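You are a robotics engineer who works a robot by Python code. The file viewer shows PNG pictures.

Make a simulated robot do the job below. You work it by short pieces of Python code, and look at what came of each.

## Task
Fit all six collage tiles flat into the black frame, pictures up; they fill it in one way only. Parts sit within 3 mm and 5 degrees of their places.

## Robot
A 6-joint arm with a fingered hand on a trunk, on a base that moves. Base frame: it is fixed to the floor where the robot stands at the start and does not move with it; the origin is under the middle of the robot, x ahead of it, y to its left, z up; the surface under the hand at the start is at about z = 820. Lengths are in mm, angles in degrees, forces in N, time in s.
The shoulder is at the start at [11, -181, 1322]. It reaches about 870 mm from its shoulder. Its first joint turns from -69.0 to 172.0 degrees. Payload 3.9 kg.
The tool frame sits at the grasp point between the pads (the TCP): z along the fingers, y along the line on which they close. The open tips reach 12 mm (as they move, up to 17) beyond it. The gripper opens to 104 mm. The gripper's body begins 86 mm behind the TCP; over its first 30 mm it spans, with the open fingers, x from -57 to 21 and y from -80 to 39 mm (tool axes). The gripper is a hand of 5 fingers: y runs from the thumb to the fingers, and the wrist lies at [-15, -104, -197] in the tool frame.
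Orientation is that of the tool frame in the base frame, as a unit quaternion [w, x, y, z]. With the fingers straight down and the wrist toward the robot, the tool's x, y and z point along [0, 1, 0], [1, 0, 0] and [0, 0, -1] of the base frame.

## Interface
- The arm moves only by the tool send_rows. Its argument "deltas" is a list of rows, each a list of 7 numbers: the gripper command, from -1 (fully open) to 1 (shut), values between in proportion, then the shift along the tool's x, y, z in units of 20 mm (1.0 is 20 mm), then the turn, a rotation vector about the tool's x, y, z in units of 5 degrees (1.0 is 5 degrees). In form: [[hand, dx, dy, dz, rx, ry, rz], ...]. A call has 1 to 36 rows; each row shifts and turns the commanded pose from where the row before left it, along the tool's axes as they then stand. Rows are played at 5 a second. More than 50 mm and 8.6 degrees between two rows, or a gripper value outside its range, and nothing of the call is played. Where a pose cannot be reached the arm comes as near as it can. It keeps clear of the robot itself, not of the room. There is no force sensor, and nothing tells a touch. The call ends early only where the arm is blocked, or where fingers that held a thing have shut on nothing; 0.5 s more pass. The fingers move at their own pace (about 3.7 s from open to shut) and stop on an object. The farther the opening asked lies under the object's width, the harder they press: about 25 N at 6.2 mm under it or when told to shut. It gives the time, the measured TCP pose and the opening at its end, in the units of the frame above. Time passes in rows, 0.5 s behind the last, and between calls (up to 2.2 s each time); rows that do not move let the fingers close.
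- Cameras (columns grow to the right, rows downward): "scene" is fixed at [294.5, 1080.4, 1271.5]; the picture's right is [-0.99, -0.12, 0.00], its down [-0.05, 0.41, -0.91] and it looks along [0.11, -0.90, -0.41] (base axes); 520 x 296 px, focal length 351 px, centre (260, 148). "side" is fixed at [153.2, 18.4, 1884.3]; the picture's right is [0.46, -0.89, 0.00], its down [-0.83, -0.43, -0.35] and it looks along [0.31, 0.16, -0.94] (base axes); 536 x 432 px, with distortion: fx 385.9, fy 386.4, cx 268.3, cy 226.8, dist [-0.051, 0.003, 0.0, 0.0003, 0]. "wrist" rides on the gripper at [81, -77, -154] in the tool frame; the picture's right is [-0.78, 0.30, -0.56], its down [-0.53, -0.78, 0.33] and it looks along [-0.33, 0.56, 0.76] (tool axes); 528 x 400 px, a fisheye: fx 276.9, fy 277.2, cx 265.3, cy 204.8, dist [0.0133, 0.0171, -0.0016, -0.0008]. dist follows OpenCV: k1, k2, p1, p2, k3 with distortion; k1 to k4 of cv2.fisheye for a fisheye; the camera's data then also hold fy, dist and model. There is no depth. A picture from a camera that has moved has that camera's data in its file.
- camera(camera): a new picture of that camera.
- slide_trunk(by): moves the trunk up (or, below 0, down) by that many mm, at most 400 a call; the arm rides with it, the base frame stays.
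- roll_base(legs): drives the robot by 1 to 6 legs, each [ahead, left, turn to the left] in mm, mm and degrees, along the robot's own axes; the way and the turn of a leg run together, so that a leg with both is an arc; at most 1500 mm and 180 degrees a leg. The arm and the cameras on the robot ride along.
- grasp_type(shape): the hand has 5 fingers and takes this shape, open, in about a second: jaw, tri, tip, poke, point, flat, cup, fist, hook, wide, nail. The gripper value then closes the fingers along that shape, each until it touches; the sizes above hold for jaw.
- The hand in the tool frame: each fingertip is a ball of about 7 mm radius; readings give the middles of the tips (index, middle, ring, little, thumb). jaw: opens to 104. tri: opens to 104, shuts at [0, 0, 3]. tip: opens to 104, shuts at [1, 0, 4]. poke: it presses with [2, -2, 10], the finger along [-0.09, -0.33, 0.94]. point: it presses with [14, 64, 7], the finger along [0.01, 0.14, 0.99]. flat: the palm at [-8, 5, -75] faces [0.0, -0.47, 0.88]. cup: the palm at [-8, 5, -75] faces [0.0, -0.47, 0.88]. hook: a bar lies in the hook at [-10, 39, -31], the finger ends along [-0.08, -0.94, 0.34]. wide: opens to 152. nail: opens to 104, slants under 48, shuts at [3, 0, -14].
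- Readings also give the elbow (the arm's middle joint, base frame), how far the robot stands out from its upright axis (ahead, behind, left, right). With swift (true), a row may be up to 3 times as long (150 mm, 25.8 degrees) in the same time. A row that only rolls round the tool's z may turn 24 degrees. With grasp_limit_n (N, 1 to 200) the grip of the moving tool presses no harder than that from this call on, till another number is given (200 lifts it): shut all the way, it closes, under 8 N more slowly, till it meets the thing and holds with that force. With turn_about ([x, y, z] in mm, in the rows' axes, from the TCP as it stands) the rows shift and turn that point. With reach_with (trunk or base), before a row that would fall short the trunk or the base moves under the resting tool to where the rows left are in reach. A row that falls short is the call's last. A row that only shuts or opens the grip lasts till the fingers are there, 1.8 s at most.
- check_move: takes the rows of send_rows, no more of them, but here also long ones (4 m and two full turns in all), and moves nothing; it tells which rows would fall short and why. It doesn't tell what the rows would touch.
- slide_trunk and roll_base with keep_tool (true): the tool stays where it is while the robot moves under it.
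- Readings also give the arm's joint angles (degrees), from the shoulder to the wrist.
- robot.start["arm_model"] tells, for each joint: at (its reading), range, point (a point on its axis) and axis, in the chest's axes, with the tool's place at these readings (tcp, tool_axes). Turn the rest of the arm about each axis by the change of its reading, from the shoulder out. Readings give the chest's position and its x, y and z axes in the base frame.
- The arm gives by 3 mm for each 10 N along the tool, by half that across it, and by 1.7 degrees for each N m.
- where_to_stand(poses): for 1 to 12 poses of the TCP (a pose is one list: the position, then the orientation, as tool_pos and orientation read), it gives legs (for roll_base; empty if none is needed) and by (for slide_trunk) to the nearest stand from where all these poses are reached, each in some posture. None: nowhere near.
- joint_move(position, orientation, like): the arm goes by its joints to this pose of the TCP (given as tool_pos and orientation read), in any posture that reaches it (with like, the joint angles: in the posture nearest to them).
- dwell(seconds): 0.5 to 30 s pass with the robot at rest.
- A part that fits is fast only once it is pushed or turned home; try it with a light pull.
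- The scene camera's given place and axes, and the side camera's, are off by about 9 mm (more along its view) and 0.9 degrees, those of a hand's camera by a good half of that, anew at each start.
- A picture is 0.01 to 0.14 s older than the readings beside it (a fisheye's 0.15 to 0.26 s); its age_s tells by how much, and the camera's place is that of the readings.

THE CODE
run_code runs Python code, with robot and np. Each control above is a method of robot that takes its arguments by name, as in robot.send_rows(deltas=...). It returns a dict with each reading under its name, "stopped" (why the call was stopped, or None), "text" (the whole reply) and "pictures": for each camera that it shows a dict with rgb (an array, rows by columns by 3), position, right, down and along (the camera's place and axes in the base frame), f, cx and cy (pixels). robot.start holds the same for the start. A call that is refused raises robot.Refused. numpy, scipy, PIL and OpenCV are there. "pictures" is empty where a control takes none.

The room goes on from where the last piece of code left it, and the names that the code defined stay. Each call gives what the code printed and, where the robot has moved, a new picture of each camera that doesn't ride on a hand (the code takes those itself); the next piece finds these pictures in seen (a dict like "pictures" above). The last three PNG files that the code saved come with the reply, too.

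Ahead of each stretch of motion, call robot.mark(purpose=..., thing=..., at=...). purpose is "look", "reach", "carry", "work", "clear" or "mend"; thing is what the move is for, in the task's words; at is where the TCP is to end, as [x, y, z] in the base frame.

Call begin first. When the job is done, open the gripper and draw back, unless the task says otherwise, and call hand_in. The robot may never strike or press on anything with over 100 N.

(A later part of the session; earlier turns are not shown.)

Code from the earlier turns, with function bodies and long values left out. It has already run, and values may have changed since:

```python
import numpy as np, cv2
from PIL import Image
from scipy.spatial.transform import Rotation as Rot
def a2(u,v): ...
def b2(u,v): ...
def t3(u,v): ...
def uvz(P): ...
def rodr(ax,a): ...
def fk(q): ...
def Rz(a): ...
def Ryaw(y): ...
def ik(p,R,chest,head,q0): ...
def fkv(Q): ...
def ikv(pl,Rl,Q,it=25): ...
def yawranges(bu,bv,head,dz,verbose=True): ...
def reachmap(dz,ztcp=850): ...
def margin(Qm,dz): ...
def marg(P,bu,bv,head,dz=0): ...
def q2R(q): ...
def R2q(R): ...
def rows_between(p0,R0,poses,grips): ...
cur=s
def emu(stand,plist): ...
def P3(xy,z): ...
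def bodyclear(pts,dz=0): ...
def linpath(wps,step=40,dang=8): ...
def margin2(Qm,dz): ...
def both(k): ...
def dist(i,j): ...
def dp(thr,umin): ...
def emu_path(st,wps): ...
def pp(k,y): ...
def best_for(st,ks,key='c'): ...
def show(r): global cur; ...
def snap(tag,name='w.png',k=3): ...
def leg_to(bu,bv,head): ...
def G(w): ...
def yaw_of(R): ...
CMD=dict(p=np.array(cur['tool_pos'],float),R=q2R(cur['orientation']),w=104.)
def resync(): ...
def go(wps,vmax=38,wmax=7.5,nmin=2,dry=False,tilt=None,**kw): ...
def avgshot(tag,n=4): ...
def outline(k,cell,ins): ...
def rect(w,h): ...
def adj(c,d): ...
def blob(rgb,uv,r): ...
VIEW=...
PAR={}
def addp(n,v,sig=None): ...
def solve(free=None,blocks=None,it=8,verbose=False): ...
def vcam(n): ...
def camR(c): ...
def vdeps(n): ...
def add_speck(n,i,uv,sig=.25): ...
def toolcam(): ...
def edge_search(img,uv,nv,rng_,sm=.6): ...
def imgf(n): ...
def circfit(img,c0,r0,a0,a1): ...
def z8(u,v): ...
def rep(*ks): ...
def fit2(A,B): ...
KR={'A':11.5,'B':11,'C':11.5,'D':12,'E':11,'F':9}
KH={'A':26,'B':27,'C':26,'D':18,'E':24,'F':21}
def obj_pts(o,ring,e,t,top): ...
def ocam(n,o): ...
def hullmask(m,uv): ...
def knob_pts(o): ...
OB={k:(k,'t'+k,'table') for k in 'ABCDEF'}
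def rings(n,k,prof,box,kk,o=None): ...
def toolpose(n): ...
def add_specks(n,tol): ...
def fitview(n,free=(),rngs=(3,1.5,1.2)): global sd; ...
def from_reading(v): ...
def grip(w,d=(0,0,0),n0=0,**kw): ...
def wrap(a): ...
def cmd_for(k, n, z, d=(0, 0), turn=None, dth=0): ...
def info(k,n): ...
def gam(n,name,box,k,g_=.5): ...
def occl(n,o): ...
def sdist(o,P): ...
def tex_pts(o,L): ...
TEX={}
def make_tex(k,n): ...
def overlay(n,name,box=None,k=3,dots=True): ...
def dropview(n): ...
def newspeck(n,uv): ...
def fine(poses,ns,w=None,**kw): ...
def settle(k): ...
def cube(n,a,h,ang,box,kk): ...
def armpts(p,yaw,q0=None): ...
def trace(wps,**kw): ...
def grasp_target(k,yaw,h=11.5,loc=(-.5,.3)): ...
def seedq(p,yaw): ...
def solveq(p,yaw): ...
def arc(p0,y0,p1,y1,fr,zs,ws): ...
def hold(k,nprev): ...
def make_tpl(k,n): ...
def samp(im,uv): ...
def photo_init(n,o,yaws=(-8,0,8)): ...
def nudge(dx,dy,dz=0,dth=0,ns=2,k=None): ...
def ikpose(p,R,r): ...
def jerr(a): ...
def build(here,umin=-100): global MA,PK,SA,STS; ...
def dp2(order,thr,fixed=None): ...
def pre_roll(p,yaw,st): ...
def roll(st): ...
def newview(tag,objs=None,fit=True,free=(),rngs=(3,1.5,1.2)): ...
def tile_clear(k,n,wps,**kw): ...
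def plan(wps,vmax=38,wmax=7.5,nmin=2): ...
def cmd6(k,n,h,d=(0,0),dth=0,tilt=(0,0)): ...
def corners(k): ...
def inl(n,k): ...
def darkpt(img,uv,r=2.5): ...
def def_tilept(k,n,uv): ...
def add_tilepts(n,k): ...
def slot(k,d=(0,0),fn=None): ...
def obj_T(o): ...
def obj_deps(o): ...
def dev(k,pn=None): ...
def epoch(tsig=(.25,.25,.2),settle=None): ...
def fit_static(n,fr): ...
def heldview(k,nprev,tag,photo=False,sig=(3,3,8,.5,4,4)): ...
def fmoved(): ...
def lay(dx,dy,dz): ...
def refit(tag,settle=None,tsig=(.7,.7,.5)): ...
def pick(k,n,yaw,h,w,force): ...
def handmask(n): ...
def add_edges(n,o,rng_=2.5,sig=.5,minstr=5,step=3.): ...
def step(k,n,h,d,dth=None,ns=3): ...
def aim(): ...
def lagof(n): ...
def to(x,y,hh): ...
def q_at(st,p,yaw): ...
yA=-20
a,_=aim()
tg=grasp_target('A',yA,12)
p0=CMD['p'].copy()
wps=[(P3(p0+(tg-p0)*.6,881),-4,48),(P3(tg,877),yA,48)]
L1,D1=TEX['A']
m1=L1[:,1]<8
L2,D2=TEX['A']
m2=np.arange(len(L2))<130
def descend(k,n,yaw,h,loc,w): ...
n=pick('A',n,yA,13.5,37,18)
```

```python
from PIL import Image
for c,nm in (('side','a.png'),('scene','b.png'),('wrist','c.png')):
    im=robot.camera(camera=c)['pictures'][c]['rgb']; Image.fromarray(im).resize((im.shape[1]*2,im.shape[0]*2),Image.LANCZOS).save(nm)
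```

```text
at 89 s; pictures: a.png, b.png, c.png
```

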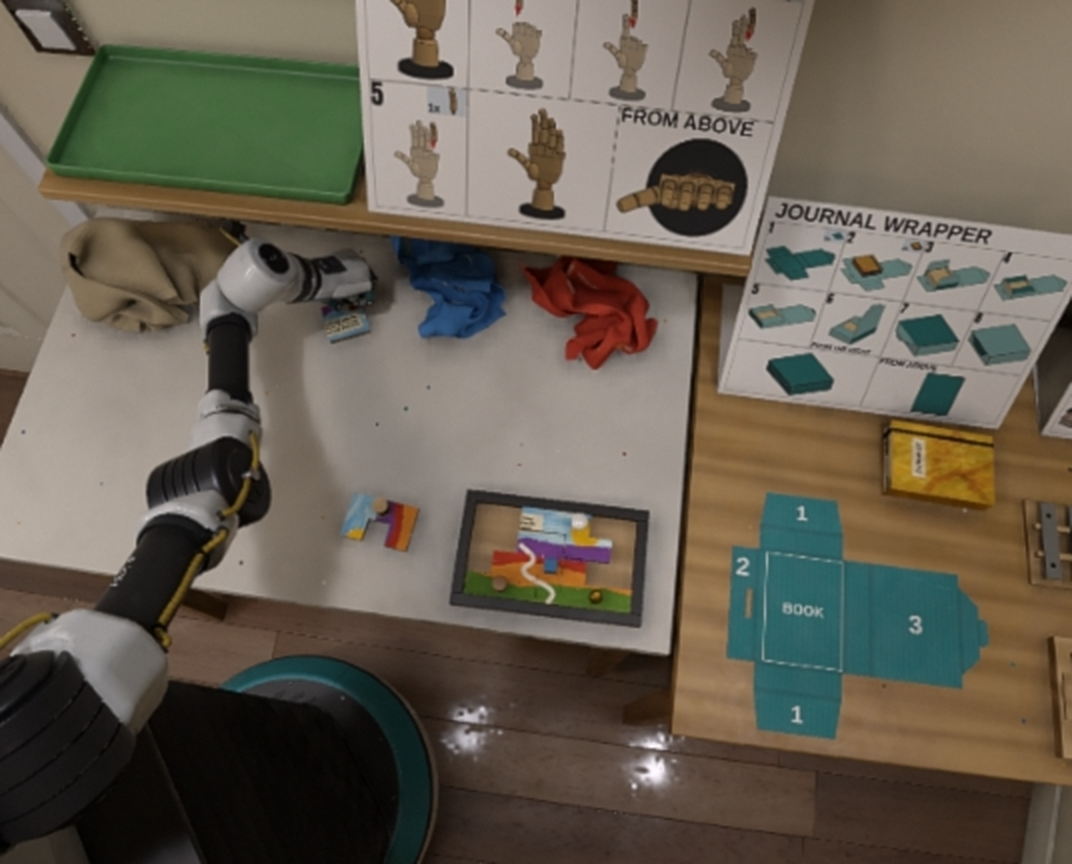

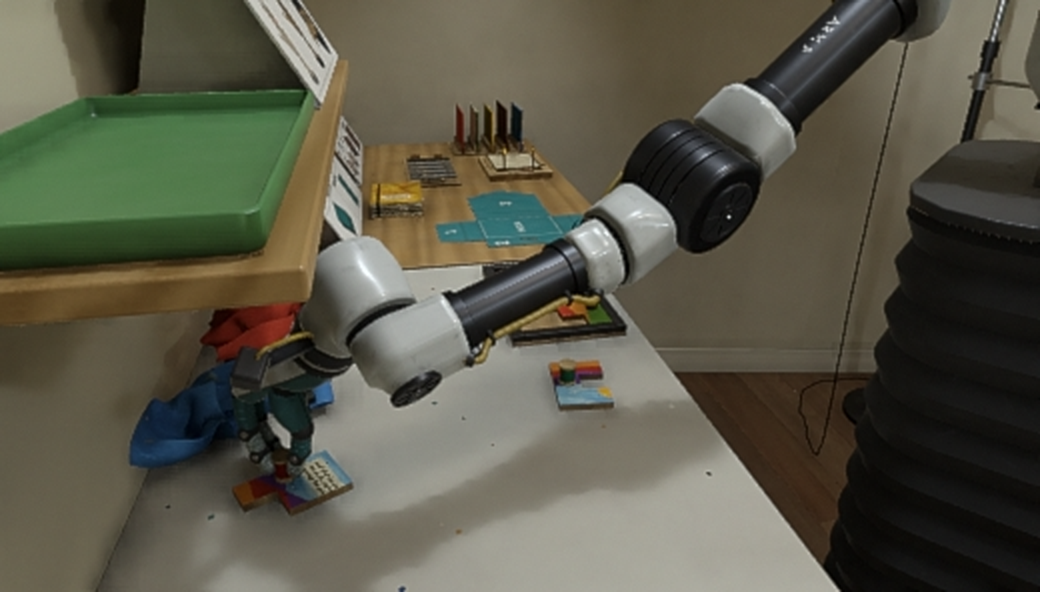

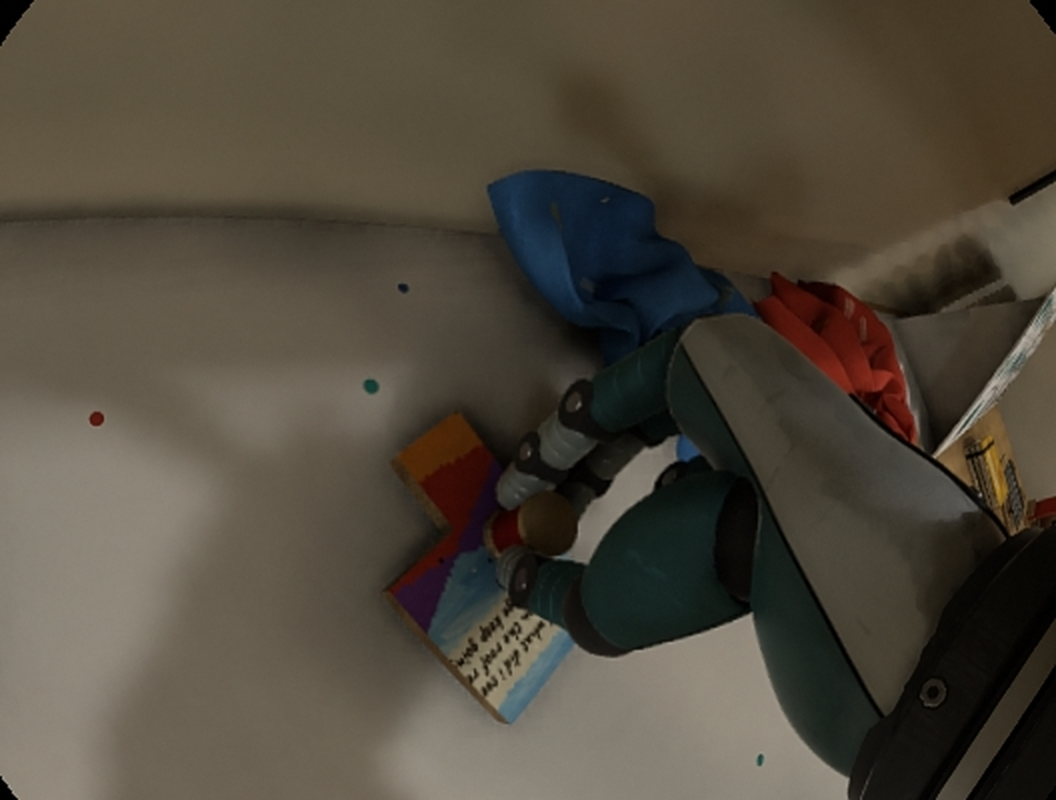

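```python
zt=PAR['zt'][0]
pA,yA=cmd_for('A',n,zt+26,(0,-.4))
pC=grasp_target('C',-3,13.5); sC=P3(slot('C')[0],zt+6.6+8.8+17.2)
for st in [(-21,438,59),(-25,450,36),(-22,440,36),(-20,430,38),(-20,420,40)]:
    print(st, np.round(leg_to(*st)))
    print(' A hover',q_at(st,pA,yA)); print(' A down',q_at(st,pA-[0,0,20],yA)); print(' A up',q_at(st,pA+[0,0,40],yA))
    for y in (-5,5,15):
        print(' C pick',y,q_at(st,pC,y),' place',q_at(st,sC,y-83),' hov',q_at(st,sC+[0,0,45],y-83))
print([ (j.get('range')) for j in robot.start['arm_model']['joints']] if isinstance(robot.start['arm_model'],dict) and 'joints' in robot.start['arm_model'] else robot.start['arm_model'])
```

```text
(-21, 438, 59) [-0. -0.  0.]
 A hover [ -52.   89.   71.  151.  -65. -138.] e50.0 bc266 shelf144
 A down [ -66.  100.   65.  164.  -62. -154.] e89.7 bc275 shelf117
 A up [ -48.   88.   67.  149.  -73. -134.] e62.2 bc265 shelf123
 C pick -5 [-49.  49. 122.  -7. -70. 105.] e0.0 bc195 shelf350  place [-53.  81.  87.  65. -58. 158.] e165.6 bc256 shelf189  hov [-66.  95.  80.  81. -58. 154.] e123.5 bc272 shelf152
 C pick 5 [-57.  58. 121.  -9. -61. 110.] e0.0 bc209 shelf353  place [-66.  85.  88.  61. -54. 158.] e99.4 bc262 shelf230  hov [-52.  78.  93.  57. -70. 154.] e167.2 bc250 shelf214
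 C pick 15 [-66.  73. 118. -16. -52. 125.] e18.4 bc219 shelf348  place [-66.  84.  94.  50. -51. 158.] e152.7 bc262 shelf245  hov [-66.  95.  96.  60. -52. 164.] e212.7 bc271 shelf199
(-25, 450, 36) [  2.  12. -23.]
 A hover [   5.   55.   77.   90.  -99. -107.] e0.0 bc190 shelf190
 A down [   7.   52.   74.   86. -100. -109.] e0.0 bc182 shelf192
 A up [   2.   62.   83.   97.  -98. -102.] e0.0 bc206 shelf191
 C pick -5 [-11.  12. 111. -14. -73.  47.] e0.0 bc54 shelf348  place [ -3.  50.  74.  17. -91. 115.] e0.0 bc175 shelf248  hov [ -8.  58.  83.  27. -96. 120.] e0.0 bc196 shelf236
 C pick 5 [-13.  16. 112.  -7. -69.  40.] e0.0 bc71 shelf351  place [-10.  52.  79.  19. -85. 111.] e0.0 bc183 shelf265  hov [-17.  63.  88.  30. -88. 118.] e0.0 bc211 shelf254
 C pick 15 [-15.  21. 114.   1. -65.  32.] e0.0 bc89 shelf352  place [-16.  56.  83.  20. -78. 108.] e0.0 bc193 shelf283  hov [-29.  72.  92.  34. -77. 120.] e0.0 bc233 shelf272
(-22, 440, 36) [  0.   2. -23.]
 A hover [   4.   55.   80.   91.  -98. -105.] e0.0 bc190 shelf192
 A down [   5.   52.   76.   87.  -99. -107.] e0.0 bc182 shelf194
 A up [   1.   62.   86.   98.  -96. -101.] e0.0 bc207 shelf193
 C pick -5 [-11.  10. 111. -16. -73.  46.] e0.0 bc44 shelf348  place [ -4.  49.  76.  17. -93. 116.] e0.0 bc175 shelf248  hov [-10.  58.  85.  27. -97. 121.] e0.0 bc197 shelf236
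 C pick 5 [-13.  14. 113.  -9. -69.  39.] e0.0 bc60 shelf351  place [-11.  52.  81.  19. -87. 113.] e0.0 bc183 shelf265  hov [-18.  63.  90.  30. -89. 120.] e0.0 bc211 shelf254
 C pick 15 [-15.  18. 114.  -0. -66.  31.] e0.0 bc79 shelf352  place [-17.  56.  85.  20. -79. 110.] e0.0 bc193 shelf283  hov [-31.  73.  95.  34. -77. 122.] e0.0 bc235 shelf272
(-20, 430, 38) [ -3.  -8. -21.]
 A hover [  -2.   59.   83.   96.  -92. -103.] e0.0 bc200 shelf194
 A down [  -0.   56.   80.   92.  -94. -106.] e0.0 bc191 shelf197
 A up [  -6.   67.   89.  104.  -89. -100.] e0.0 bc220 shelf194
 C pick -5 [-12.  10. 112. -17. -74.  48.] e0.0 bc45 shelf348  place [-11.  53.  81.  23. -93. 122.] e0.0 bc184 shelf248  hov [-19.  65.  90.  35. -94. 130.] e0.0 bc214 shelf236
 C pick 5 [-15.  14. 114. -10. -69.  41.] e0.0 bc62 shelf351  place [-17.  56.  85.  24. -86. 119.] e0.0 bc194 shelf266  hov [-31.  74.  95.  40. -82. 132.] e0.0 bc238 shelf254
 C pick 15 [-17.  19. 115.  -2. -66.  34.] e0.0 bc80 shelf352  place [-25.  60.  89.  24. -78. 117.] e0.0 bc206 shelf283  hov [-47.  87.  99.  44. -68. 137.] e16.5 bc263 shelf267
(-20, 420, 40) [ -8. -16. -19.]
 A hover [  -8.   63.   86.  101.  -87. -103.] e0.0 bc210 shelf196
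 A down [  -6.   59.   83.   96.  -89. -104.] e0.0 bc200 shelf199
 A up [ -13.   73.   91.  111.  -82. -101.] e0.0 bc234 shelf194
 C pick -5 [-14.  10. 113. -18. -74.  51.] e0.0 bc47 shelf348  place [-17.  57.  84.  28. -92. 128.] e0.0 bc195 shelf249  hov [-31.  74.  94.  46. -88. 140.] e0.0 bc239 shelf236
 C pick 5 [-16.  14. 115. -11. -70.  44.] e0.0 bc63 shelf352  place [-24.  60.  89.  28. -85. 125.] e0.0 bc206 shelf266  hov [-47.  87.  98.  51. -73. 145.] e13.1 bc265 shelf249
 C pick 15 [-18.  19. 116.  -3. -66.  37.] e0.0 bc82 shelf352  place [-33.  66.  92.  29. -76. 125.] e0.0 bc221 shelf283  hov [-38.  75. 100.  38. -78. 132.] e37.1 bc242 shelf267
{'at': [21.6, 22.46, 0.0, 119.94, 22.05, -102.19, 11.19], 'range': [[-66.0, 170.0], [-23.0, 147.0], [0.0, 0.0], [2.0, 144.0], [-164.0, 164.0], [-115.0, 115.0], [-172.0, 172.0]], 'point': [[39.0, -107.9, 1.4], [39.0, -177.6, 1.6], [72.9, -215.8, -83.6], [179.6, -304.8, -271.3], [263.9, -296.1, -215.5], [404.3, -316.9, -53.9], [437.6, -317.1, -97.7]], 'axis': [[0.0, -1.0, 0.0028], [-0.9295, -0.001, -0.3688], [0.0, 0.0, 0.0], [-0.1409, -0.9231, 0.3577], [0.6353, 0.1928, 0.7478], [0.1544, -0.9805, 0.1216], [0.6054, -0.0034, -0.7959]], 'slides': [False, False, False, False, False, False, False], 'tcp': [509.7, -302.7, -250.7], 'tool_axes': [[0.0, 1.0, -0.0042], [1.0, 0.0, 0.0045], [0.0045, -0.0042, -1.0]]}
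at 89 s; pictures: none, as the robot has not moved
```

```python
st4=(-25,450,36)
mid=np.array([405,250,900.]); ymid=95
pm,ym=pre_roll(mid,ymid,st4); print(pm,ym,uvz(pm))
p0=CMD['p'].copy(); y0=yaw_of(CMD['R'])
wps=[(p0+[-1,-1,14],y0,CMD['w'])]+arc(p0+[0,0,20],y0,pm,ym,[.2,.45,.72],[872,882,893],[CMD['w']]*3)+[(pm,ym,CMD['w'])]
print([(w[0].round(),round(w[1])) for w in wps])
trace(wps); tile_clear('A',n,wps); go(wps,dry=True)
print(q_at(st4,mid,ymid))
```

```text
[431.64551017 478.2828713  900.        ] 117.9 [566.  307.8 900. ]
[(array([591., 562., 860.]), -20), (array([613., 538., 872.]), 8), (array([593., 521., 882.]), 42), (array([526., 505., 893.]), 79), (array([432., 478., 900.]), 118)]
[591. 562. 861. -20.   0.] [ 38.  24.   0.  39. -17. -65.  72.] 0.0 elbow [ 352.  337. 1102.] wrist [ 654.  388. 1058.] fore [ 641.  438. 1021.]
[597. 555. 867. -14.   0.] [ 36.  26.   0.  44. -13. -63.  65.] 0.0 elbow [ 349.  320. 1097.] wrist [ 652.  370. 1064.] fore [ 641.  421. 1029.]
[604. 549. 869.  -7.   0.] [ 34.  28.   0.  47.  -7. -61.  57.] 0.0 elbow [ 347.  304. 1094.] wrist [ 652.  350. 1066.] fore [ 641.  402. 1034.]
[610. 543. 870.   0.   0.] [ 32.  30.   0.  49.  -2. -58.  48.] 0.0 elbow [ 346.  289. 1094.] wrist [ 652.  329. 1068.] fore [ 642.  384. 1039.]
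[613. 538. 872.   8.   0.] [ 30.  32.   0.  52.   5. -56.  40.] 0.0 elbow [ 344.  273. 1093.] wrist [ 652.  310. 1069.] fore [ 642.  367. 1045.]
[612. 534. 874.  15.   0.] [ 27.  34.   0.  55.  12. -54.  31.] 0.0 elbow [ 340.  256. 1092.] wrist [ 649.  293. 1072.] fore [ 639.  352. 1052.]
[608. 530. 877.  22.   0.] [ 25.  37.   0.  59.  19. -54.  23.] 0.0 elbow [ 336.  239. 1093.] wrist [ 646.  277. 1074.] fore [ 635.  338. 1059.]
[603. 526. 879.  30.   0.] [ 22.  39.   0.  62.  27. -53.  15.] 0.0 elbow [ 333.  223. 1095.] wrist [ 644.  263. 1076.] fore [ 632.  324. 1066.]
[597. 523. 881.  37.   0.] [ 20.  41.   0.  64.  35. -53.   6.] 0.0 elbow [ 331.  208. 1099.] wrist [ 642.  249. 1078.] fore [ 629.  310. 1074.]
[590. 520. 883.  44.   0.] [ 18.  44.   0.  66.  43. -53.  -3.] 0.0 elbow [ 330.  194. 1104.] wrist [ 641.  236. 1080.] fore [ 628.  298. 1082.]
[581. 516. 885.  52.   0.] [ 17.  46.   0.  68.  50. -54. -11.] 0.0 elbow [ 328.  180. 1110.] wrist [ 639.  226. 1082.] fore [ 626.  287. 1089.]
[568. 514. 887.  59.   0.] [ 14.  48.   0.  70.  57. -55. -19.] 0.0 elbow [ 326.  167. 1116.] wrist [ 636.  218. 1084.] fore [ 621.  278. 1096.]
[554. 511. 890.  66.   0.] [ 12.  50.   0.  72.  64. -56. -26.] 0.0 elbow [ 323.  154. 1122.] wrist [ 631.  211. 1087.] fore [ 616.  270. 1103.]
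[538. 508. 892.  74.   0.] [ 10.  52.   0.  74.  70. -57. -33.] 0.0 elbow [ 320.  142. 1129.] wrist [ 627.  206. 1089.] fore [ 612.  264. 1109.]
[523. 504. 893.  81.   0.] [  8.  54.   0.  76.  76. -59. -40.] 0.0 elbow [ 319.  132. 1135.] wrist [ 624.  202. 1090.] fore [ 608.  259. 1114.]
[507. 500. 895.  88.   0.] [  6.  56.   0.  77.  82. -61. -47.] 0.0 elbow [ 317.  124. 1142.] wrist [ 620.  200. 1092.] fore [ 604.  255. 1119.]
[490. 495. 896.  95.   0.] [  4.  58.   0.  79.  86. -64. -53.] 0.0 elbow [ 316.  116. 1148.] wrist [ 616.  199. 1094.] fore [ 600.  252. 1123.]
[472. 490. 898. 103.   0.] [  2.  59.   0.  81.  90. -66. -59.] 0.0 elbow [ 314.  108. 1154.] wrist [ 611.  200. 1095.] fore [ 594.  252. 1126.]
[453. 484. 899. 110.   0.] [  0.  61.   0.  84.  94. -68. -64.] 0.0 elbow [ 312.  101. 1161.] wrist [ 604.  202. 1096.] fore [ 587.  253. 1129.]
[441. 481. 900. 115.   0.] [ -1.  62.   0.  85.  96. -70. -68.] 0.0 elbow [ 310.   96. 1165.] wrist [ 600.  205. 1097.] fore [ 582.  255. 1130.]
[434. 479. 900. 117.   0.] [ -2.  62.   0.  86.  97. -70. -69.] 0.0 elbow [ 310.   94. 1167.] wrist [ 597.  206. 1097.] fore [ 579.  256. 1131.]
[432. 478. 900. 118.   0.] [ -2.  62.   0.  86.  97. -70. -70.] 0.0 elbow [ 309.   93. 1168.] wrist [ 596.  207. 1097.] fore [ 578.  256. 1131.]
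272C/h14 266C/h20 263C/h22 260C/h23 258C/h25 254C/h28 250C/h30 246C/h32 243C/h34 241C/h36 236C/h38 226C/h40 211C/h43 196C/h45 182C/h47 168C/h48 153C/h50 138C/h51 123C/h52 113C/h53 108C/h53 107C/h53
22 rows; every row is in reach
[[590.8 561.9 861.1 -20.    0. ]
 [597.3 554.8 867.1 -14.2   0. ]
 [604.5 548.7 869.1  -6.9   0. ]
 [610.2 543.2 870.3   0.4   0. ]
 [613.  538.2 872.1   7.8   0. ]
 [611.6 533.8 874.4  15.1   0. ]
 [608.1 529.9 876.5  22.4   0. ]
 [603.  526.3 878.6  29.7   0. ]
 [597.  522.9 880.6  37.    0. ]
 [590.3 519.5 882.7  44.3   0. ]
 [580.8 516.4 884.9  51.6   0. ]
 [568.2 513.6 887.3  58.9   0. ]
 [553.7 510.7 889.5  66.2   0. ]
 [538.3 507.5 891.6  73.5   0. ]
 [523.  503.9 893.3  80.8   0. ]
 [507.1 499.7 894.9  88.2   0. ]
 [490.1 495.  896.4  95.5   0. ]
 [472.  489.9 897.7 102.8   0. ]
 [453.  484.5 898.9 110.1   0. ]
 [440.5 480.9 899.6 114.7   0. ]
 [433.9 478.9 899.9 117.1   0. ]
 [431.6 478.3 900.  117.9   0. ]]
[ -2.  62.  86.  97. -70. -70.] e0.0 bc207 shelf206
at 89 s; pictures: scene, side
```

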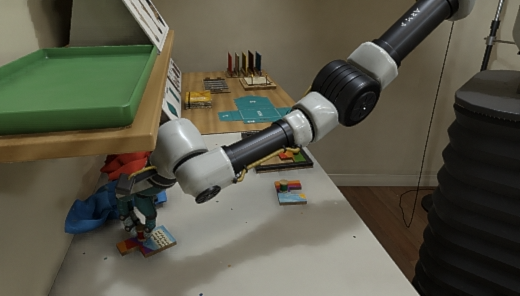

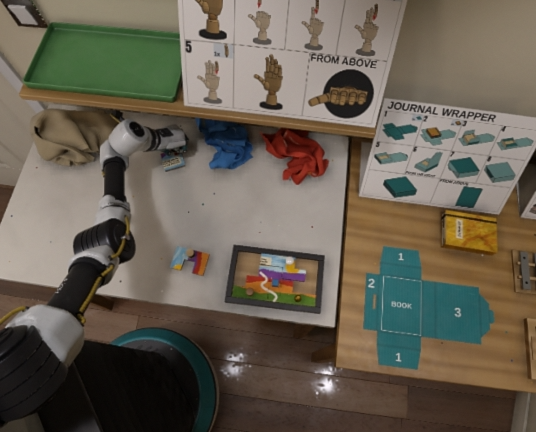

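```python
mid=np.array([395,242,898.]); ymid=97
pm,ym=pre_roll(mid,ymid,st4); print(pm,ym,uvz(pm))
w0=CMD['w']
wps=[(p0+[-2,-2,13],y0,w0),(P3([566,538],868),-10,w0),(P3([535,510],876),15,w0),(P3([490,485],886),60,w0),(pm,ym,w0)]
trace(wps); tile_clear('A',n,wps); go(wps,dry=True) and None
print(q_at(st4,mid,ymid))
```

```text
[425.54664772 467.02214855 898.        ] 119.9 [556.5 299.2 898. ]
[589. 560. 861. -20.   0.] [ 37.  24.   0.  41. -16. -65.  71.] 0.0 elbow [ 350.  334. 1099.] wrist [ 651.  388. 1058.] fore [ 638.  437. 1020.]
[574. 546. 866. -14.   0.] [ 28.  26.   0.  56. -11. -69.  66.] 0.0 elbow [ 326.  298. 1074.] wrist [ 627.  369. 1063.] fore [ 614.  420. 1029.]
[561. 533. 870.  -7.   0.] [ 21.  29.   0.  67.  -5. -69.  60.] 0.0 elbow [ 307.  264. 1062.] wrist [ 606.  349. 1067.] fore [ 591.  401. 1034.]
[551. 523. 872.   1.   0.] [ 15.  32.   0.  74.   1. -68.  55.] 0.0 elbow [ 294.  233. 1059.] wrist [ 590.  330. 1069.] fore [ 573.  382. 1039.]
[542. 516. 874.   8.   0.] [ 10.  35.   0.  79.   7. -66.  50.] 0.0 elbow [ 285.  206. 1061.] wrist [ 578.  312. 1071.] fore [ 558.  365. 1043.]
[534. 510. 876.  16.   0.] [  6.  39.   0.  84.  13. -63.  45.] 0.0 elbow [ 278.  180. 1068.] wrist [ 568.  295. 1073.] fore [ 546.  348. 1047.]
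[526. 504. 878.  23.   0.] [  2.  42.   0.  87.  19. -59.  40.] 0.0 elbow [ 273.  156. 1078.] wrist [ 561.  279. 1075.] fore [ 535.  331. 1051.]
[519. 499. 880.  30.   0.] [ -2.  46.   0.  90.  26. -55.  35.] 0.0 elbow [ 271.  134. 1090.] wrist [ 556.  264. 1077.] fore [ 528.  316. 1055.]
[512. 495. 881.  38.   0.] [ -6.  49.   0.  92.  32. -52.  29.] 0.0 elbow [ 271.  115. 1106.] wrist [ 553.  250. 1078.] fore [ 522.  301. 1060.]
[505. 491. 883.  45.   0.] [ -9.  53.   0.  93.  40. -48.  22.] 0.0 elbow [ 272.   99. 1122.] wrist [ 552.  237. 1080.] fore [ 519.  288. 1065.]
[497. 488. 884.  53.   0.] [-11.  57.   0.  94.  48. -44.  14.] 0.0 elbow [ 275.   86. 1139.] wrist [ 552.  225. 1082.] fore [ 518.  277. 1071.]
[490. 485. 886.  60.   0.] [-14.  60.   0.  95.  57. -42.   4.] 0.0 elbow [ 280.   76. 1156.] wrist [ 554.  215. 1083.] fore [ 520.  268. 1078.]
[482. 482. 888.  67.   0.] [-15.  63.   0.  95.  66. -40.  -7.] 0.0 elbow [ 285.   70. 1172.] wrist [ 556.  207. 1085.] fore [ 523.  260. 1086.]
[474. 479. 889.  75.   0.] [-16.  66.   0.  94.  76. -40. -18.] 0.0 elbow [ 291.   66. 1185.] wrist [ 560.  200. 1086.] fore [ 529.  254. 1095.]
[467. 477. 891.  82.   0.] [-15.  68.   0.  93.  85. -42. -30.] 0.0 elbow [ 296.   65. 1193.] wrist [ 564.  195. 1088.] fore [ 537.  249. 1104.]
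[459. 474. 892.  90.   0.] [-14.  68.   0.  92.  92. -45. -41.] 0.0 elbow [ 299.   66. 1197.] wrist [ 569.  192. 1089.] fore [ 545.  246. 1111.]
[451. 472. 894.  97.   0.] [-13.  68.   0.  91.  97. -50. -51.] 0.0 elbow [ 302.   69. 1196.] wrist [ 574.  190. 1091.] fore [ 553.  243. 1117.]
[443. 470. 895. 105.   0.] [-10.  67.   0.  89.  99. -56. -59.] 0.0 elbow [ 304.   72. 1192.] wrist [ 580.  191. 1092.] fore [ 561.  243. 1122.]
[434. 468. 896. 112.   0.] [ -8.  66.   0.  88. 100. -62. -66.] 0.0 elbow [ 306.   78. 1186.] wrist [ 585.  194. 1094.] fore [ 567.  245. 1126.]
[429. 468. 897. 117.   0.] [ -6.  65.   0.  88. 100. -66. -70.] 0.0 elbow [ 307.   81. 1182.] wrist [ 588.  197. 1095.] fore [ 571.  247. 1128.]
[426. 467. 898. 119.   0.] [ -6.  65.   0.  87. 100. -68. -72.] 0.0 elbow [ 307.   83. 1179.] wrist [ 590.  198. 1095.] fore [ 572.  249. 1129.]
[426. 467. 898. 120.   0.] [ -5.  65.   0.  87. 100. -69. -72.] 0.0 elbow [ 308.   84. 1178.] wrist [ 590.  199. 1095.] fore [ 573.  249. 1129.]
269C/h14 244C/h19 220C/h23 202C/h25 188C/h27 177C/h29 167C/h31 161C/h33 156C/h35 152C/h36 150C/h38 146C/h39 139C/h41 130C/h42 121C/h44 114C/h45 108C/h47 103C/h48 99C/h50 97C/h51 96C/h51 96C/h51
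22 rows; every row is in reach
[[588.9 560.4 860.5 -19.9   0. ]
 [574.  545.7 866.3 -14.1   0. ]
 [560.7 533.  869.5  -6.7   0. ]
 [550.8 523.4 872.2   0.7   0. ]
 [542.4 515.8 874.2   8.1   0. ]
 [534.4 509.6 876.1  15.6   0. ]
 [526.4 504.2 878.   23.    0. ]
 [518.9 499.5 879.8  30.4   0. ]
 [511.7 495.2 881.4  37.8   0. ]
 [504.6 491.5 882.9  45.2   0. ]
 [497.4 488.1 884.5  52.6   0. ]
 [489.9 485.  886.   60.1   0. ]
 [482.2 482.1 887.6  67.5   0. ]
 [474.5 479.3 889.1  74.9   0. ]
 [466.6 476.7 890.6  82.3   0. ]
 [458.7 474.3 892.1  89.7   0. ]
 [450.6 472.1 893.6  97.1   0. ]
 [442.6 470.1 895.1 104.5   0. ]
 [434.4 468.4 896.5 112.    0. ]
 [429.2 467.6 897.4 116.6   0. ]
 [426.4 467.1 897.8 119.1   0. ]
 [425.5 467.  898.  119.9   0. ]]
[ -5.  65.  87. 100. -69. -72.] e0.0 bc213 shelf214
at 89 s; pictures: scene, side
```

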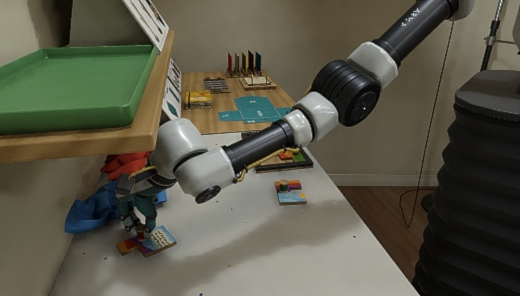

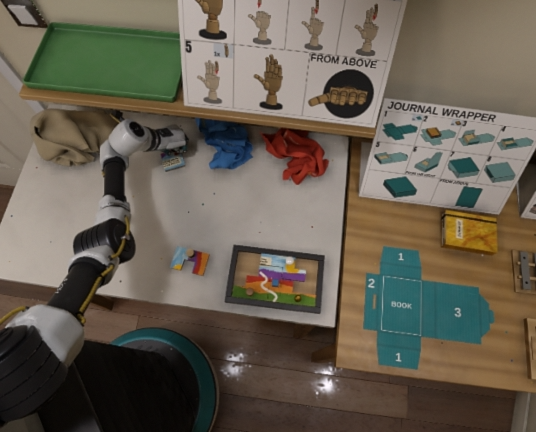

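```python
wps=[(p0+[-2,-2,11],y0,w0),(P3([570,540],867),-10,w0),(P3([552,516],875),15,w0),(P3([518,494],886),60,w0),(pm,ym,w0)]
trace(wps)
robot.mark(purpose='carry',thing='text collage tile with the red spool',at=[float(v) for v in pA-[0,0,19.3]])
r=go(wps)
if r is not None and r['stopped'] is None:
    im=robot.camera(camera='wrist')['pictures']['wrist']['rgb']; Image.fromarray(im).resize((1056,800),Image.LANCZOS).save('c.png')
    print(r['gripper_width'],r['fingertips'])
```

```text
[588. 559. 860. -20.   0.] [ 37.  24.   0.  41. -16. -65.  71.] 0.0 elbow [ 348.  332. 1097.] wrist [ 650.  386. 1057.] fore [ 637.  436. 1020.]
[575. 546. 865. -14.   0.] [ 29.  26.   0.  55. -11. -68.  66.] 0.0 elbow [ 327.  299. 1075.] wrist [ 628.  369. 1062.] fore [ 616.  420. 1028.]
[566. 535. 869.  -6.   0.] [ 22.  29.   0.  64.  -5. -68.  60.] 0.0 elbow [ 312.  268. 1065.] wrist [ 611.  349. 1066.] fore [ 597.  401. 1034.]
[561. 527. 871.   1.   0.] [ 17.  32.   0.  70.   1. -66.  54.] 0.0 elbow [ 302.  242. 1062.] wrist [ 600.  330. 1068.] fore [ 584.  383. 1039.]
[556. 521. 873.   8.   0.] [ 13.  35.   0.  75.   7. -64.  48.] 0.0 elbow [ 295.  218. 1064.] wrist [ 592.  312. 1070.] fore [ 574.  365. 1043.]
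[551. 515. 875.  16.   0.] [ 10.  38.   0.  78.  13. -61.  42.] 0.0 elbow [ 290.  196. 1069.] wrist [ 586.  295. 1072.] fore [ 566.  349. 1048.]
[546. 511. 877.  23.   0.] [  7.  41.   0.  81.  20. -58.  36.] 0.0 elbow [ 287.  175. 1077.] wrist [ 582.  279. 1074.] fore [ 560.  333. 1053.]
[541. 507. 879.  31.   0.] [  4.  44.   0.  83.  27. -55.  29.] 0.0 elbow [ 285.  156. 1086.] wrist [ 579.  264. 1076.] fore [ 555.  318. 1058.]
[536. 504. 881.  38.   0.] [  1.  47.   0.  85.  34. -53.  22.] 0.0 elbow [ 285.  140. 1097.] wrist [ 579.  249. 1078.] fore [ 553.  305. 1064.]
[531. 500. 883.  45.   0.] [ -1.  50.   0.  86.  42. -50.  13.] 0.0 elbow [ 286.  126. 1109.] wrist [ 580.  236. 1080.] fore [ 552.  292. 1070.]
[525. 497. 884.  53.   0.] [ -2.  53.   0.  87.  50. -48.   4.] 0.0 elbow [ 289.  114. 1122.] wrist [ 581.  225. 1082.] fore [ 554.  281. 1078.]
[518. 494. 886.  60.   0.] [ -4.  56.   0.  87.  59. -47.  -6.] 0.0 elbow [ 292.  104. 1134.] wrist [ 583.  214. 1083.] fore [ 556.  271. 1086.]
[510. 490. 888.  68.   0.] [ -5.  58.   0.  87.  68. -47. -16.] 0.0 elbow [ 295.   97. 1146.] wrist [ 585.  205. 1085.] fore [ 560.  262. 1094.]
[501. 487. 889.  75.   0.] [ -6.  60.   0.  87.  76. -48. -26.] 0.0 elbow [ 298.   91. 1156.] wrist [ 588.  198. 1086.] fore [ 563.  254. 1101.]
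[491. 484. 891.  82.   0.] [ -6.  62.   0.  86.  83. -50. -36.] 0.0 elbow [ 301.   88. 1164.] wrist [ 589.  193. 1088.] fore [ 567.  249. 1108.]
[479. 480. 892.  90.   0.] [ -6.  63.   0.  86.  89. -53. -45.] 0.0 elbow [ 303.   86. 1171.] wrist [ 591.  190. 1090.] fore [ 571.  245. 1114.]
[467. 477. 894.  97.   0.] [ -6.  64.   0.  86.  93. -57. -53.] 0.0 elbow [ 305.   84. 1175.] wrist [ 592.  189. 1091.] fore [ 574.  242. 1119.]
[455. 474. 895. 105.   0.] [ -6.  64.   0.  86.  97. -61. -60.] 0.0 elbow [ 307.   84. 1177.] wrist [ 592.  190. 1092.] fore [ 575.  242. 1123.]
[441. 470. 897. 112.   0.] [ -5.  65.   0.  86.  99. -65. -66.] 0.0 elbow [ 307.   84. 1178.] wrist [ 592.  194. 1094.] fore [ 575.  245. 1126.]
[432. 468. 897. 117.   0.] [ -5.  65.   0.  87. 100. -67. -70.] 0.0 elbow [ 308.   84. 1178.] wrist [ 591.  197. 1095.] fore [ 574.  247. 1128.]
[427. 467. 898. 119.   0.] [ -5.  65.   0.  87. 100. -69. -72.] 0.0 elbow [ 308.   84. 1178.] wrist [ 591.  198. 1095.] fore [ 573.  248. 1129.]
[426. 467. 898. 120.   0.] [ -5.  65.   0.  87. 100. -69. -72.] 0.0 elbow [ 308.   84. 1178.] wrist [ 590.  199. 1095.] fore [ 573.  249. 1129.]
t 94.6 pos [425.7, 465.0, 897.5] yaw 119.55 zaxis [ 0.0043  0.0073 -1.    ] w 8.5 stopped None base [-165.5, 406.4, 58.9] q [-6.8, 66.1, 0.0, 88.6, 101.3, -67.1, -71.8] chestz 1321.6
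22 rows; cmd [425.55 467.02 898.  ] err [ 0.15 -2.02 -0.5 ]
8.5 [[9.8, 9.1, 4.2], [-9.4, 10.7, 3.3], [-24.6, -4.1, -66.5], [-37.0, -6.2, -71.5], [0.5, -15.0, 2.9]]
at 95 s; pictures: scene, side, c.png
```

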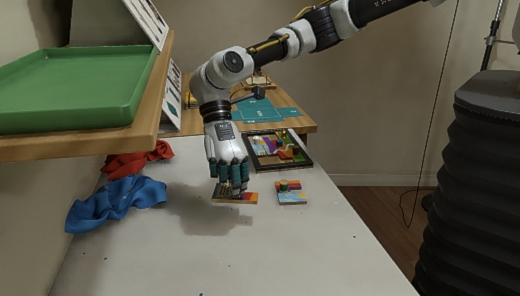

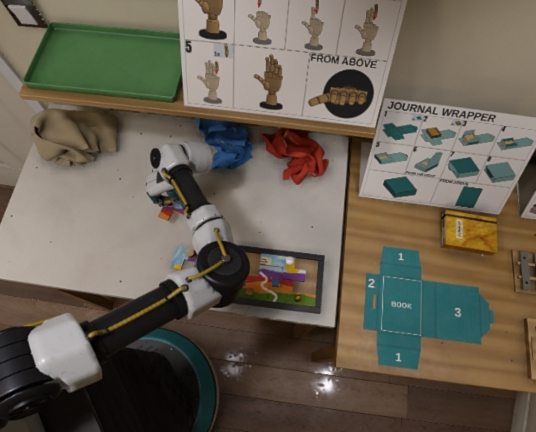

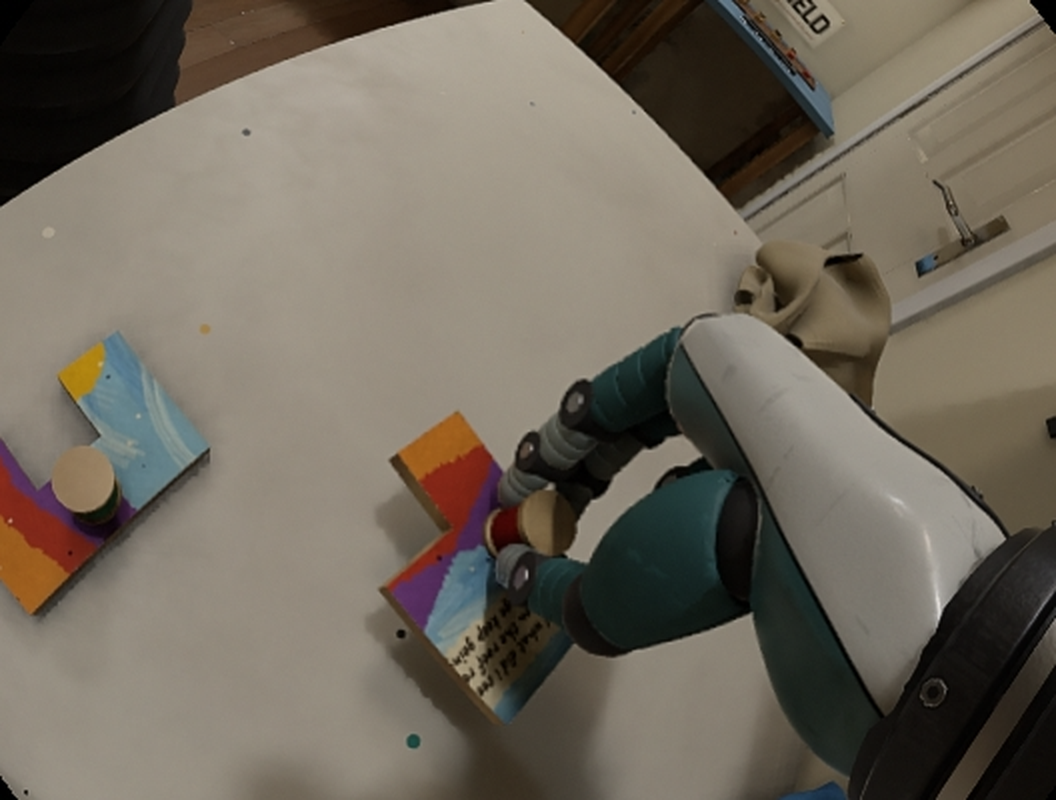

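```python
r=roll(st4)
pA,yA=cmd_for('A',n,zt+28,(-1.5,-.4))
print(pA,yA,CMD['p'],yaw_of(CMD['R']))
pc=CMD['p'].copy(); yc=yaw_of(CMD['R'])
wps=[(P3(pc+(pA-pc)*.7,891),yc+(yA-yc)*.75,w0),(pA,yA,w0)]
trace(wps); tile_clear('A',n,wps)
print(VIEW[n]['cmd'][0]-toolpose(n)[0])
```

```text
t 96.1 pos [394.9, 243.2, 898.2] yaw 96.77 zaxis [ 0.0056  0.0063 -1.    ] w 8.5 stopped None base [-169.9, 418.0, 35.9] q [-6.6, 65.8, 0.0, 88.4, 101.1, -67.3, -71.9] chestz 1321.2
stand [-21.4 450.7] 35.9 cmd-read [ 2.9 -0.3 -0.2]
[360.53871681 209.9388059  874.33789498] 134.21045324841407 [397.84826836 242.86265831 898.        ] 96.89999999999999
[396. 241. 898. 100.   0.] [ -2.  63.   0.  85.  99. -73. -75.] 0.0 elbow [ 143.    2. 1170.] wrist [ 451.  -10. 1095.] fore [ 455.   42. 1130.]
[391. 237. 897. 105.   0.] [ -1.  62.   0.  84.  98. -78. -80.] 0.0 elbow [ 147.    7. 1165.] wrist [ 455.  -12. 1095.] fore [ 460.   40. 1130.]
[384. 231. 896. 112.   0.] [  1.  60.   0.  82.  97. -84. -87.] 0.0 elbow [ 152.   12. 1159.] wrist [ 460.  -13. 1093.] fore [ 466.   38. 1130.]
[377. 225. 893. 120.   0.] [  3.  59.   0.  80.  96. -90. -93.] 0.0 elbow [ 155.   17. 1153.] wrist [ 464.  -14. 1091.] fore [ 470.   37. 1127.]
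[370. 218. 889. 127.   0.] [  4.  58.   0.  79.  94. -95. -99.] 0.0 elbow [ 158.   22. 1148.] wrist [ 467.  -12. 1087.] fore [ 473.   38. 1123.]
[364. 213. 881. 131.   0.] [   5.   56.    0.   78.   92.  -98. -103.] 0.0 elbow [ 159.   28. 1140.] wrist [ 467.  -11. 1078.] fore [ 474.   40. 1114.]
[362. 211. 876. 133.   0.] [   5.   55.    0.   77.   90.  -99. -106.] 0.0 elbow [ 160.   31. 1136.] wrist [ 467.  -11. 1073.] fore [ 475.   41. 1109.]
[361. 210. 874. 134.   0.] [   6.   55.    0.   77.   90. -100. -106.] 0.0 elbow [ 160.   32. 1135.] wrist [ 467.  -10. 1072.] fore [ 475.   41. 1107.]
61E/h51 57E/h51 52E/h49 43E/h47 29E/h43 20E/h34 16E/h29 14E/h28
[-0.6010785   0.94188966 -0.23255834]
at 96 s; pictures: scene, side
```

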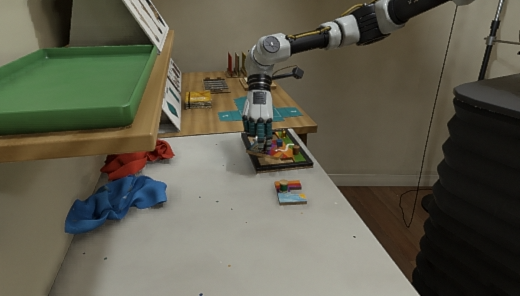

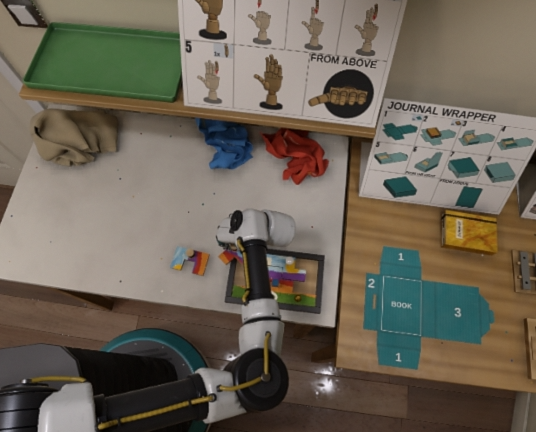

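```python
a,e=aim(); print('aim',a,'CMD',CMD['p']); print(e.round(2))
n=heldview('A',n,'A mid',photo=True); l=lagof(n)
print(toolpose(n)[0],yaw_of(toolpose(n)[1]),cur['tool_pos'])
overlay(n,'a.png',(0,100,400,400),3)
```

```text
aim [394.87893503 241.83651819 897.24444444] CMD [397.84826836 242.86265831 898.        ]
[[394.66 241.98 897.7 ]
 [394.62 241.41 896.8 ]
 [394.92 241.78 897.  ]
 [394.52 241.88 897.17]
 [395.36 242.12 897.23]]
photo [-0.96 -0.41 -0.1   0.22  0.58  1.66] cost/pt 0.408
w52 A mid specks 11 {'A': (86, 0.11), 'C': (105, 0.11), 'E': (27, 0.16), 'fr': (126, 0.1)}
  vis tool [396.63 248.06 898.01] yaw 97.36 tilt [0.31 0.31] | vis-cmd [-1.22  5.2   0.01] 0.46 | vis-read [ 1.73  4.86 -0.19]
vw52 [ 2.6   4.25 -0.14 -0.08 -0.05  0.65] +- [0.36 0.17 0.13 0.03 0.06 0.03]
hA46 [ 396.92  246.32 -107.93  872.2    -1.48   -0.25] +- [0.19 0.15 0.12 0.2  0.31 0.29]
fr46 [381.33 110.98 -69.77] +- [0.19 0.11 0.06]
dB46 [ 0.66  0.41 -0.27] +- [0.17 0.18 0.15]
dD46 [ 0.78 -0.37  1.45] +- [0.1 0.1 0.1]
dE46 [ 1.09 -0.97  0.27] +- [0.09 0.07 0.09]
dF46 [ 1.16 -0.78  0.04] +- [0.25 0.25 0.2 ]
  tile A dev [-25.6   45.42 -38.16] above table 51.11 | in tool [ 0.09 -1.88 25.8 ] yaw 154.71 normal [-0.29  1.77]
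  corners (col,row):dx,dy,h  (0, 0):7.2,44.9,51.3 (0, 3):-51.7,65.3,50.2 (1, 3):-58.4,45.9,50.9 (1, 2):-38.6,39.1,51.3 (2, 2):-45.5,19.3,52.0 (2, 0):-6.3,5.8,52.8
  inliers 247 frame moved [ 0.37 -2.09  0.35]
  lag (layout) [-5.23  3.79  0.76]
[396.62941662 248.05868955 898.00609125] 97.3570999243566 [394.9, 243.2, 898.2]
at 96 s; pictures: scene, side, a.png
```

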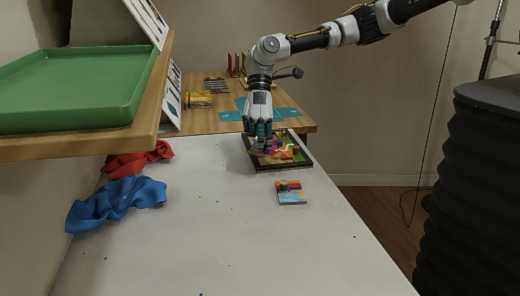

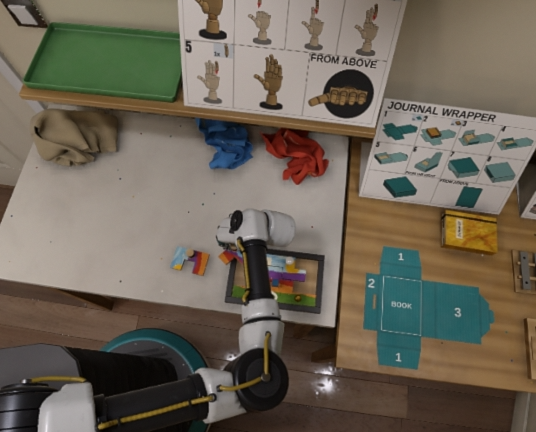

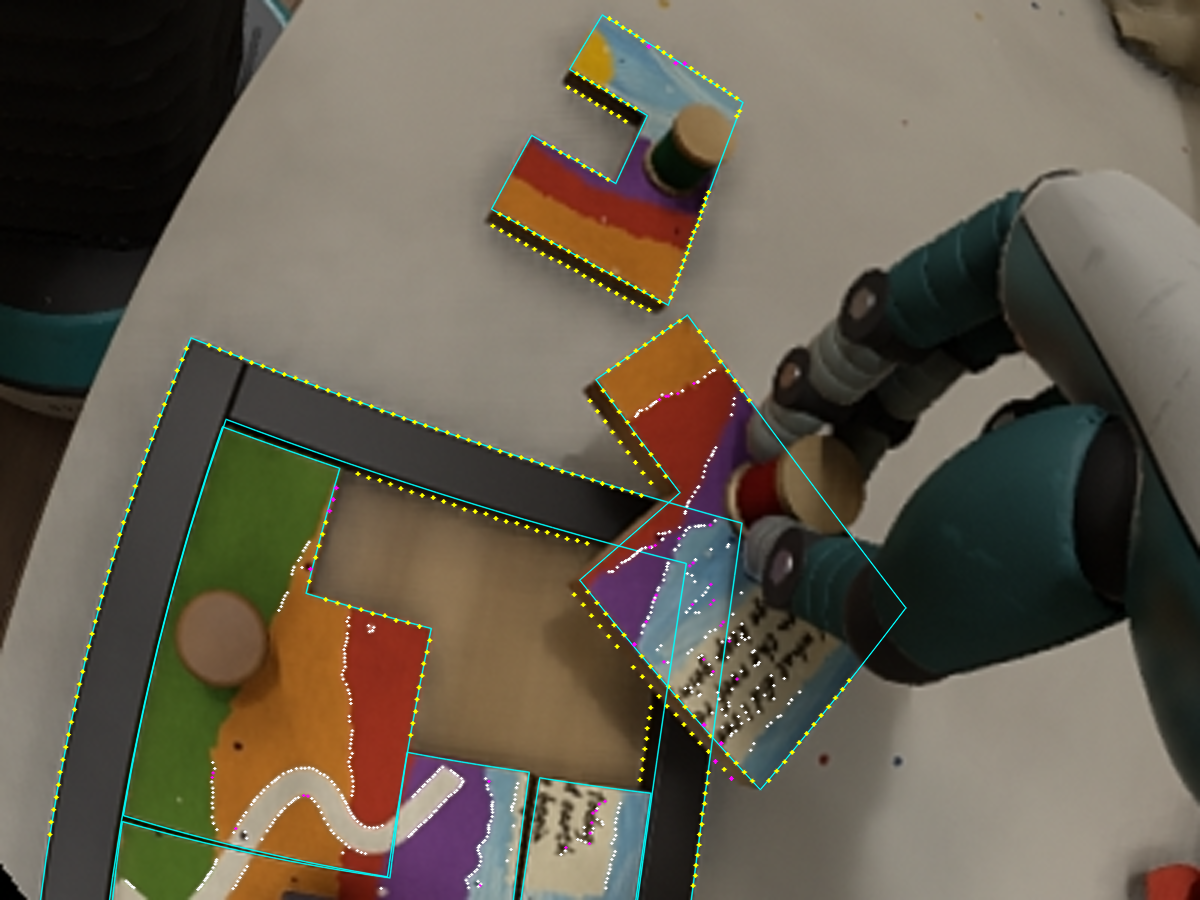

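```python
lag0=np.array(cur['tool_pos'])-a
pH,RH=cmd6('A',n,23,(0,-.4)); pH=pH+.7*lag0; yH=yaw_of(RH); tl=Rot.from_matrix(Ryaw(yH).T@RH).as_rotvec(); print(pH,yH,np.degrees(tl))
wps=[(P3(pc+(pH-pc)*.75,888),yc+(yH-yc)*.8,w0),(pH,yH,w0)]
tile_clear('A',n,wps,vmax=12,wmax=7)
r=go(wps,vmax=12,wmax=7,tilt=tl)
```

```text
[363.20965055 202.94268196 870.60077121] 135.0592677351356 [-1.50020299  0.06968284  0.        ]
62E/h51 58E/h50 53E/h48 46E/h46 32E/h42 21E/h34 17E/h28 15E/h24 14E/h23
t 98.1 pos [361.6, 202.6, 869.2] yaw 134.93 zaxis [-0.0189  0.0247 -0.9995] w 7.4 stopped None base [-169.9, 418.0, 35.9] q [5.8, 55.0, 0.0, 75.2, 91.0, -100.4, -108.7] chestz 1320.2
9 rows; cmd [363.21 202.94 870.6 ] err [-1.61 -0.34 -1.4 ]
at 98 s; pictures: scene, side
```

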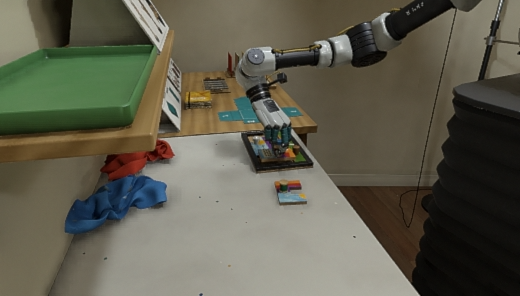

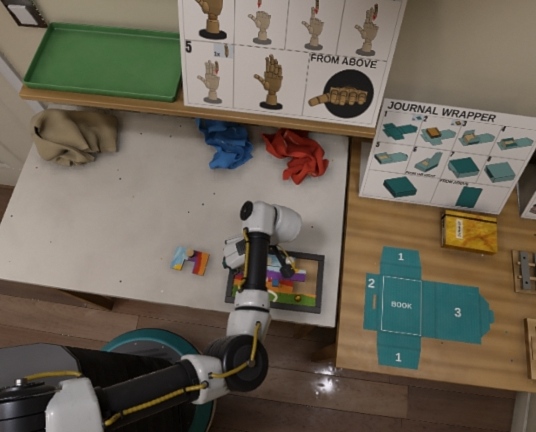

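```python
n=heldview('A',n,'A hover'); l=lagof(n); a,_=aim(); print('read-aim (layout)',(Rz(69.8)@(np.array(cur['tool_pos'])-a)).round(2))
overlay(n,'a.png',(100,130,400,400),4); gam(n,'b.png',(100,130,400,400),4,.7)
```

```text
w53 A hover specks 6 {'A': (79, 0.08), 'C': (22, 0.09), 'E': (6, 0.09), 'F': (9, 0.09), 'fr': (106, 0.07)}
  vis tool [361.82 203.77 871.07] yaw 134.41 tilt [-0.75  1.18] | vis-cmd [-1.39  0.83  0.46] -0.64 | vis-read [0.22 1.17 1.87]
vw53 [-1.66  1.6   2.18 -0.16 -0.26 -0.59] +- [0.4  0.3  0.12 0.04 0.07 0.05]
hA47 [363.14 203.01 -71.87 845.3    0.75  -1.62] +- [0.2  0.25 0.12 0.19 0.38 0.22]
fr47 [382.03 111.68 -69.55] +- [0.24 0.22 0.06]
dB47 [ 0.89  0.49 -0.21] +- [0.13 0.12 0.11]
dD47 [ 0.8  -0.33  1.41] +- [0.1  0.07 0.07]
dE47 [ 1.14 -0.95  0.28] +- [0.11 0.08 0.1 ]
dF47 [ 1.21 -0.76  0.14] +- [0.14 0.1  0.13]
  tile A dev [ 3.83 -1.79 -2.31] above table 24.21 | in tool [-0.28 -2.09 25.72] yaw 153.72 normal [1.39 1.96]
  corners (col,row):dx,dy,h  (0, 0):5.8,-1.2,25.7 (0, 3):1.9,-1.1,22.8 (1, 3):1.9,-2.4,22.7 (1, 2):3.2,-2.4,23.7 (2, 2):3.2,-3.7,23.5 (2, 0):5.7,-3.8,25.5
  inliers 231 frame moved [-0.05 -1.2   0.57]
  lag (layout) [-1.11  1.82  1.69]
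read-aim (layout) [-0.09  1.2  -0.17]
at 98 s; pictures: scene, side, a.png, b.png
```

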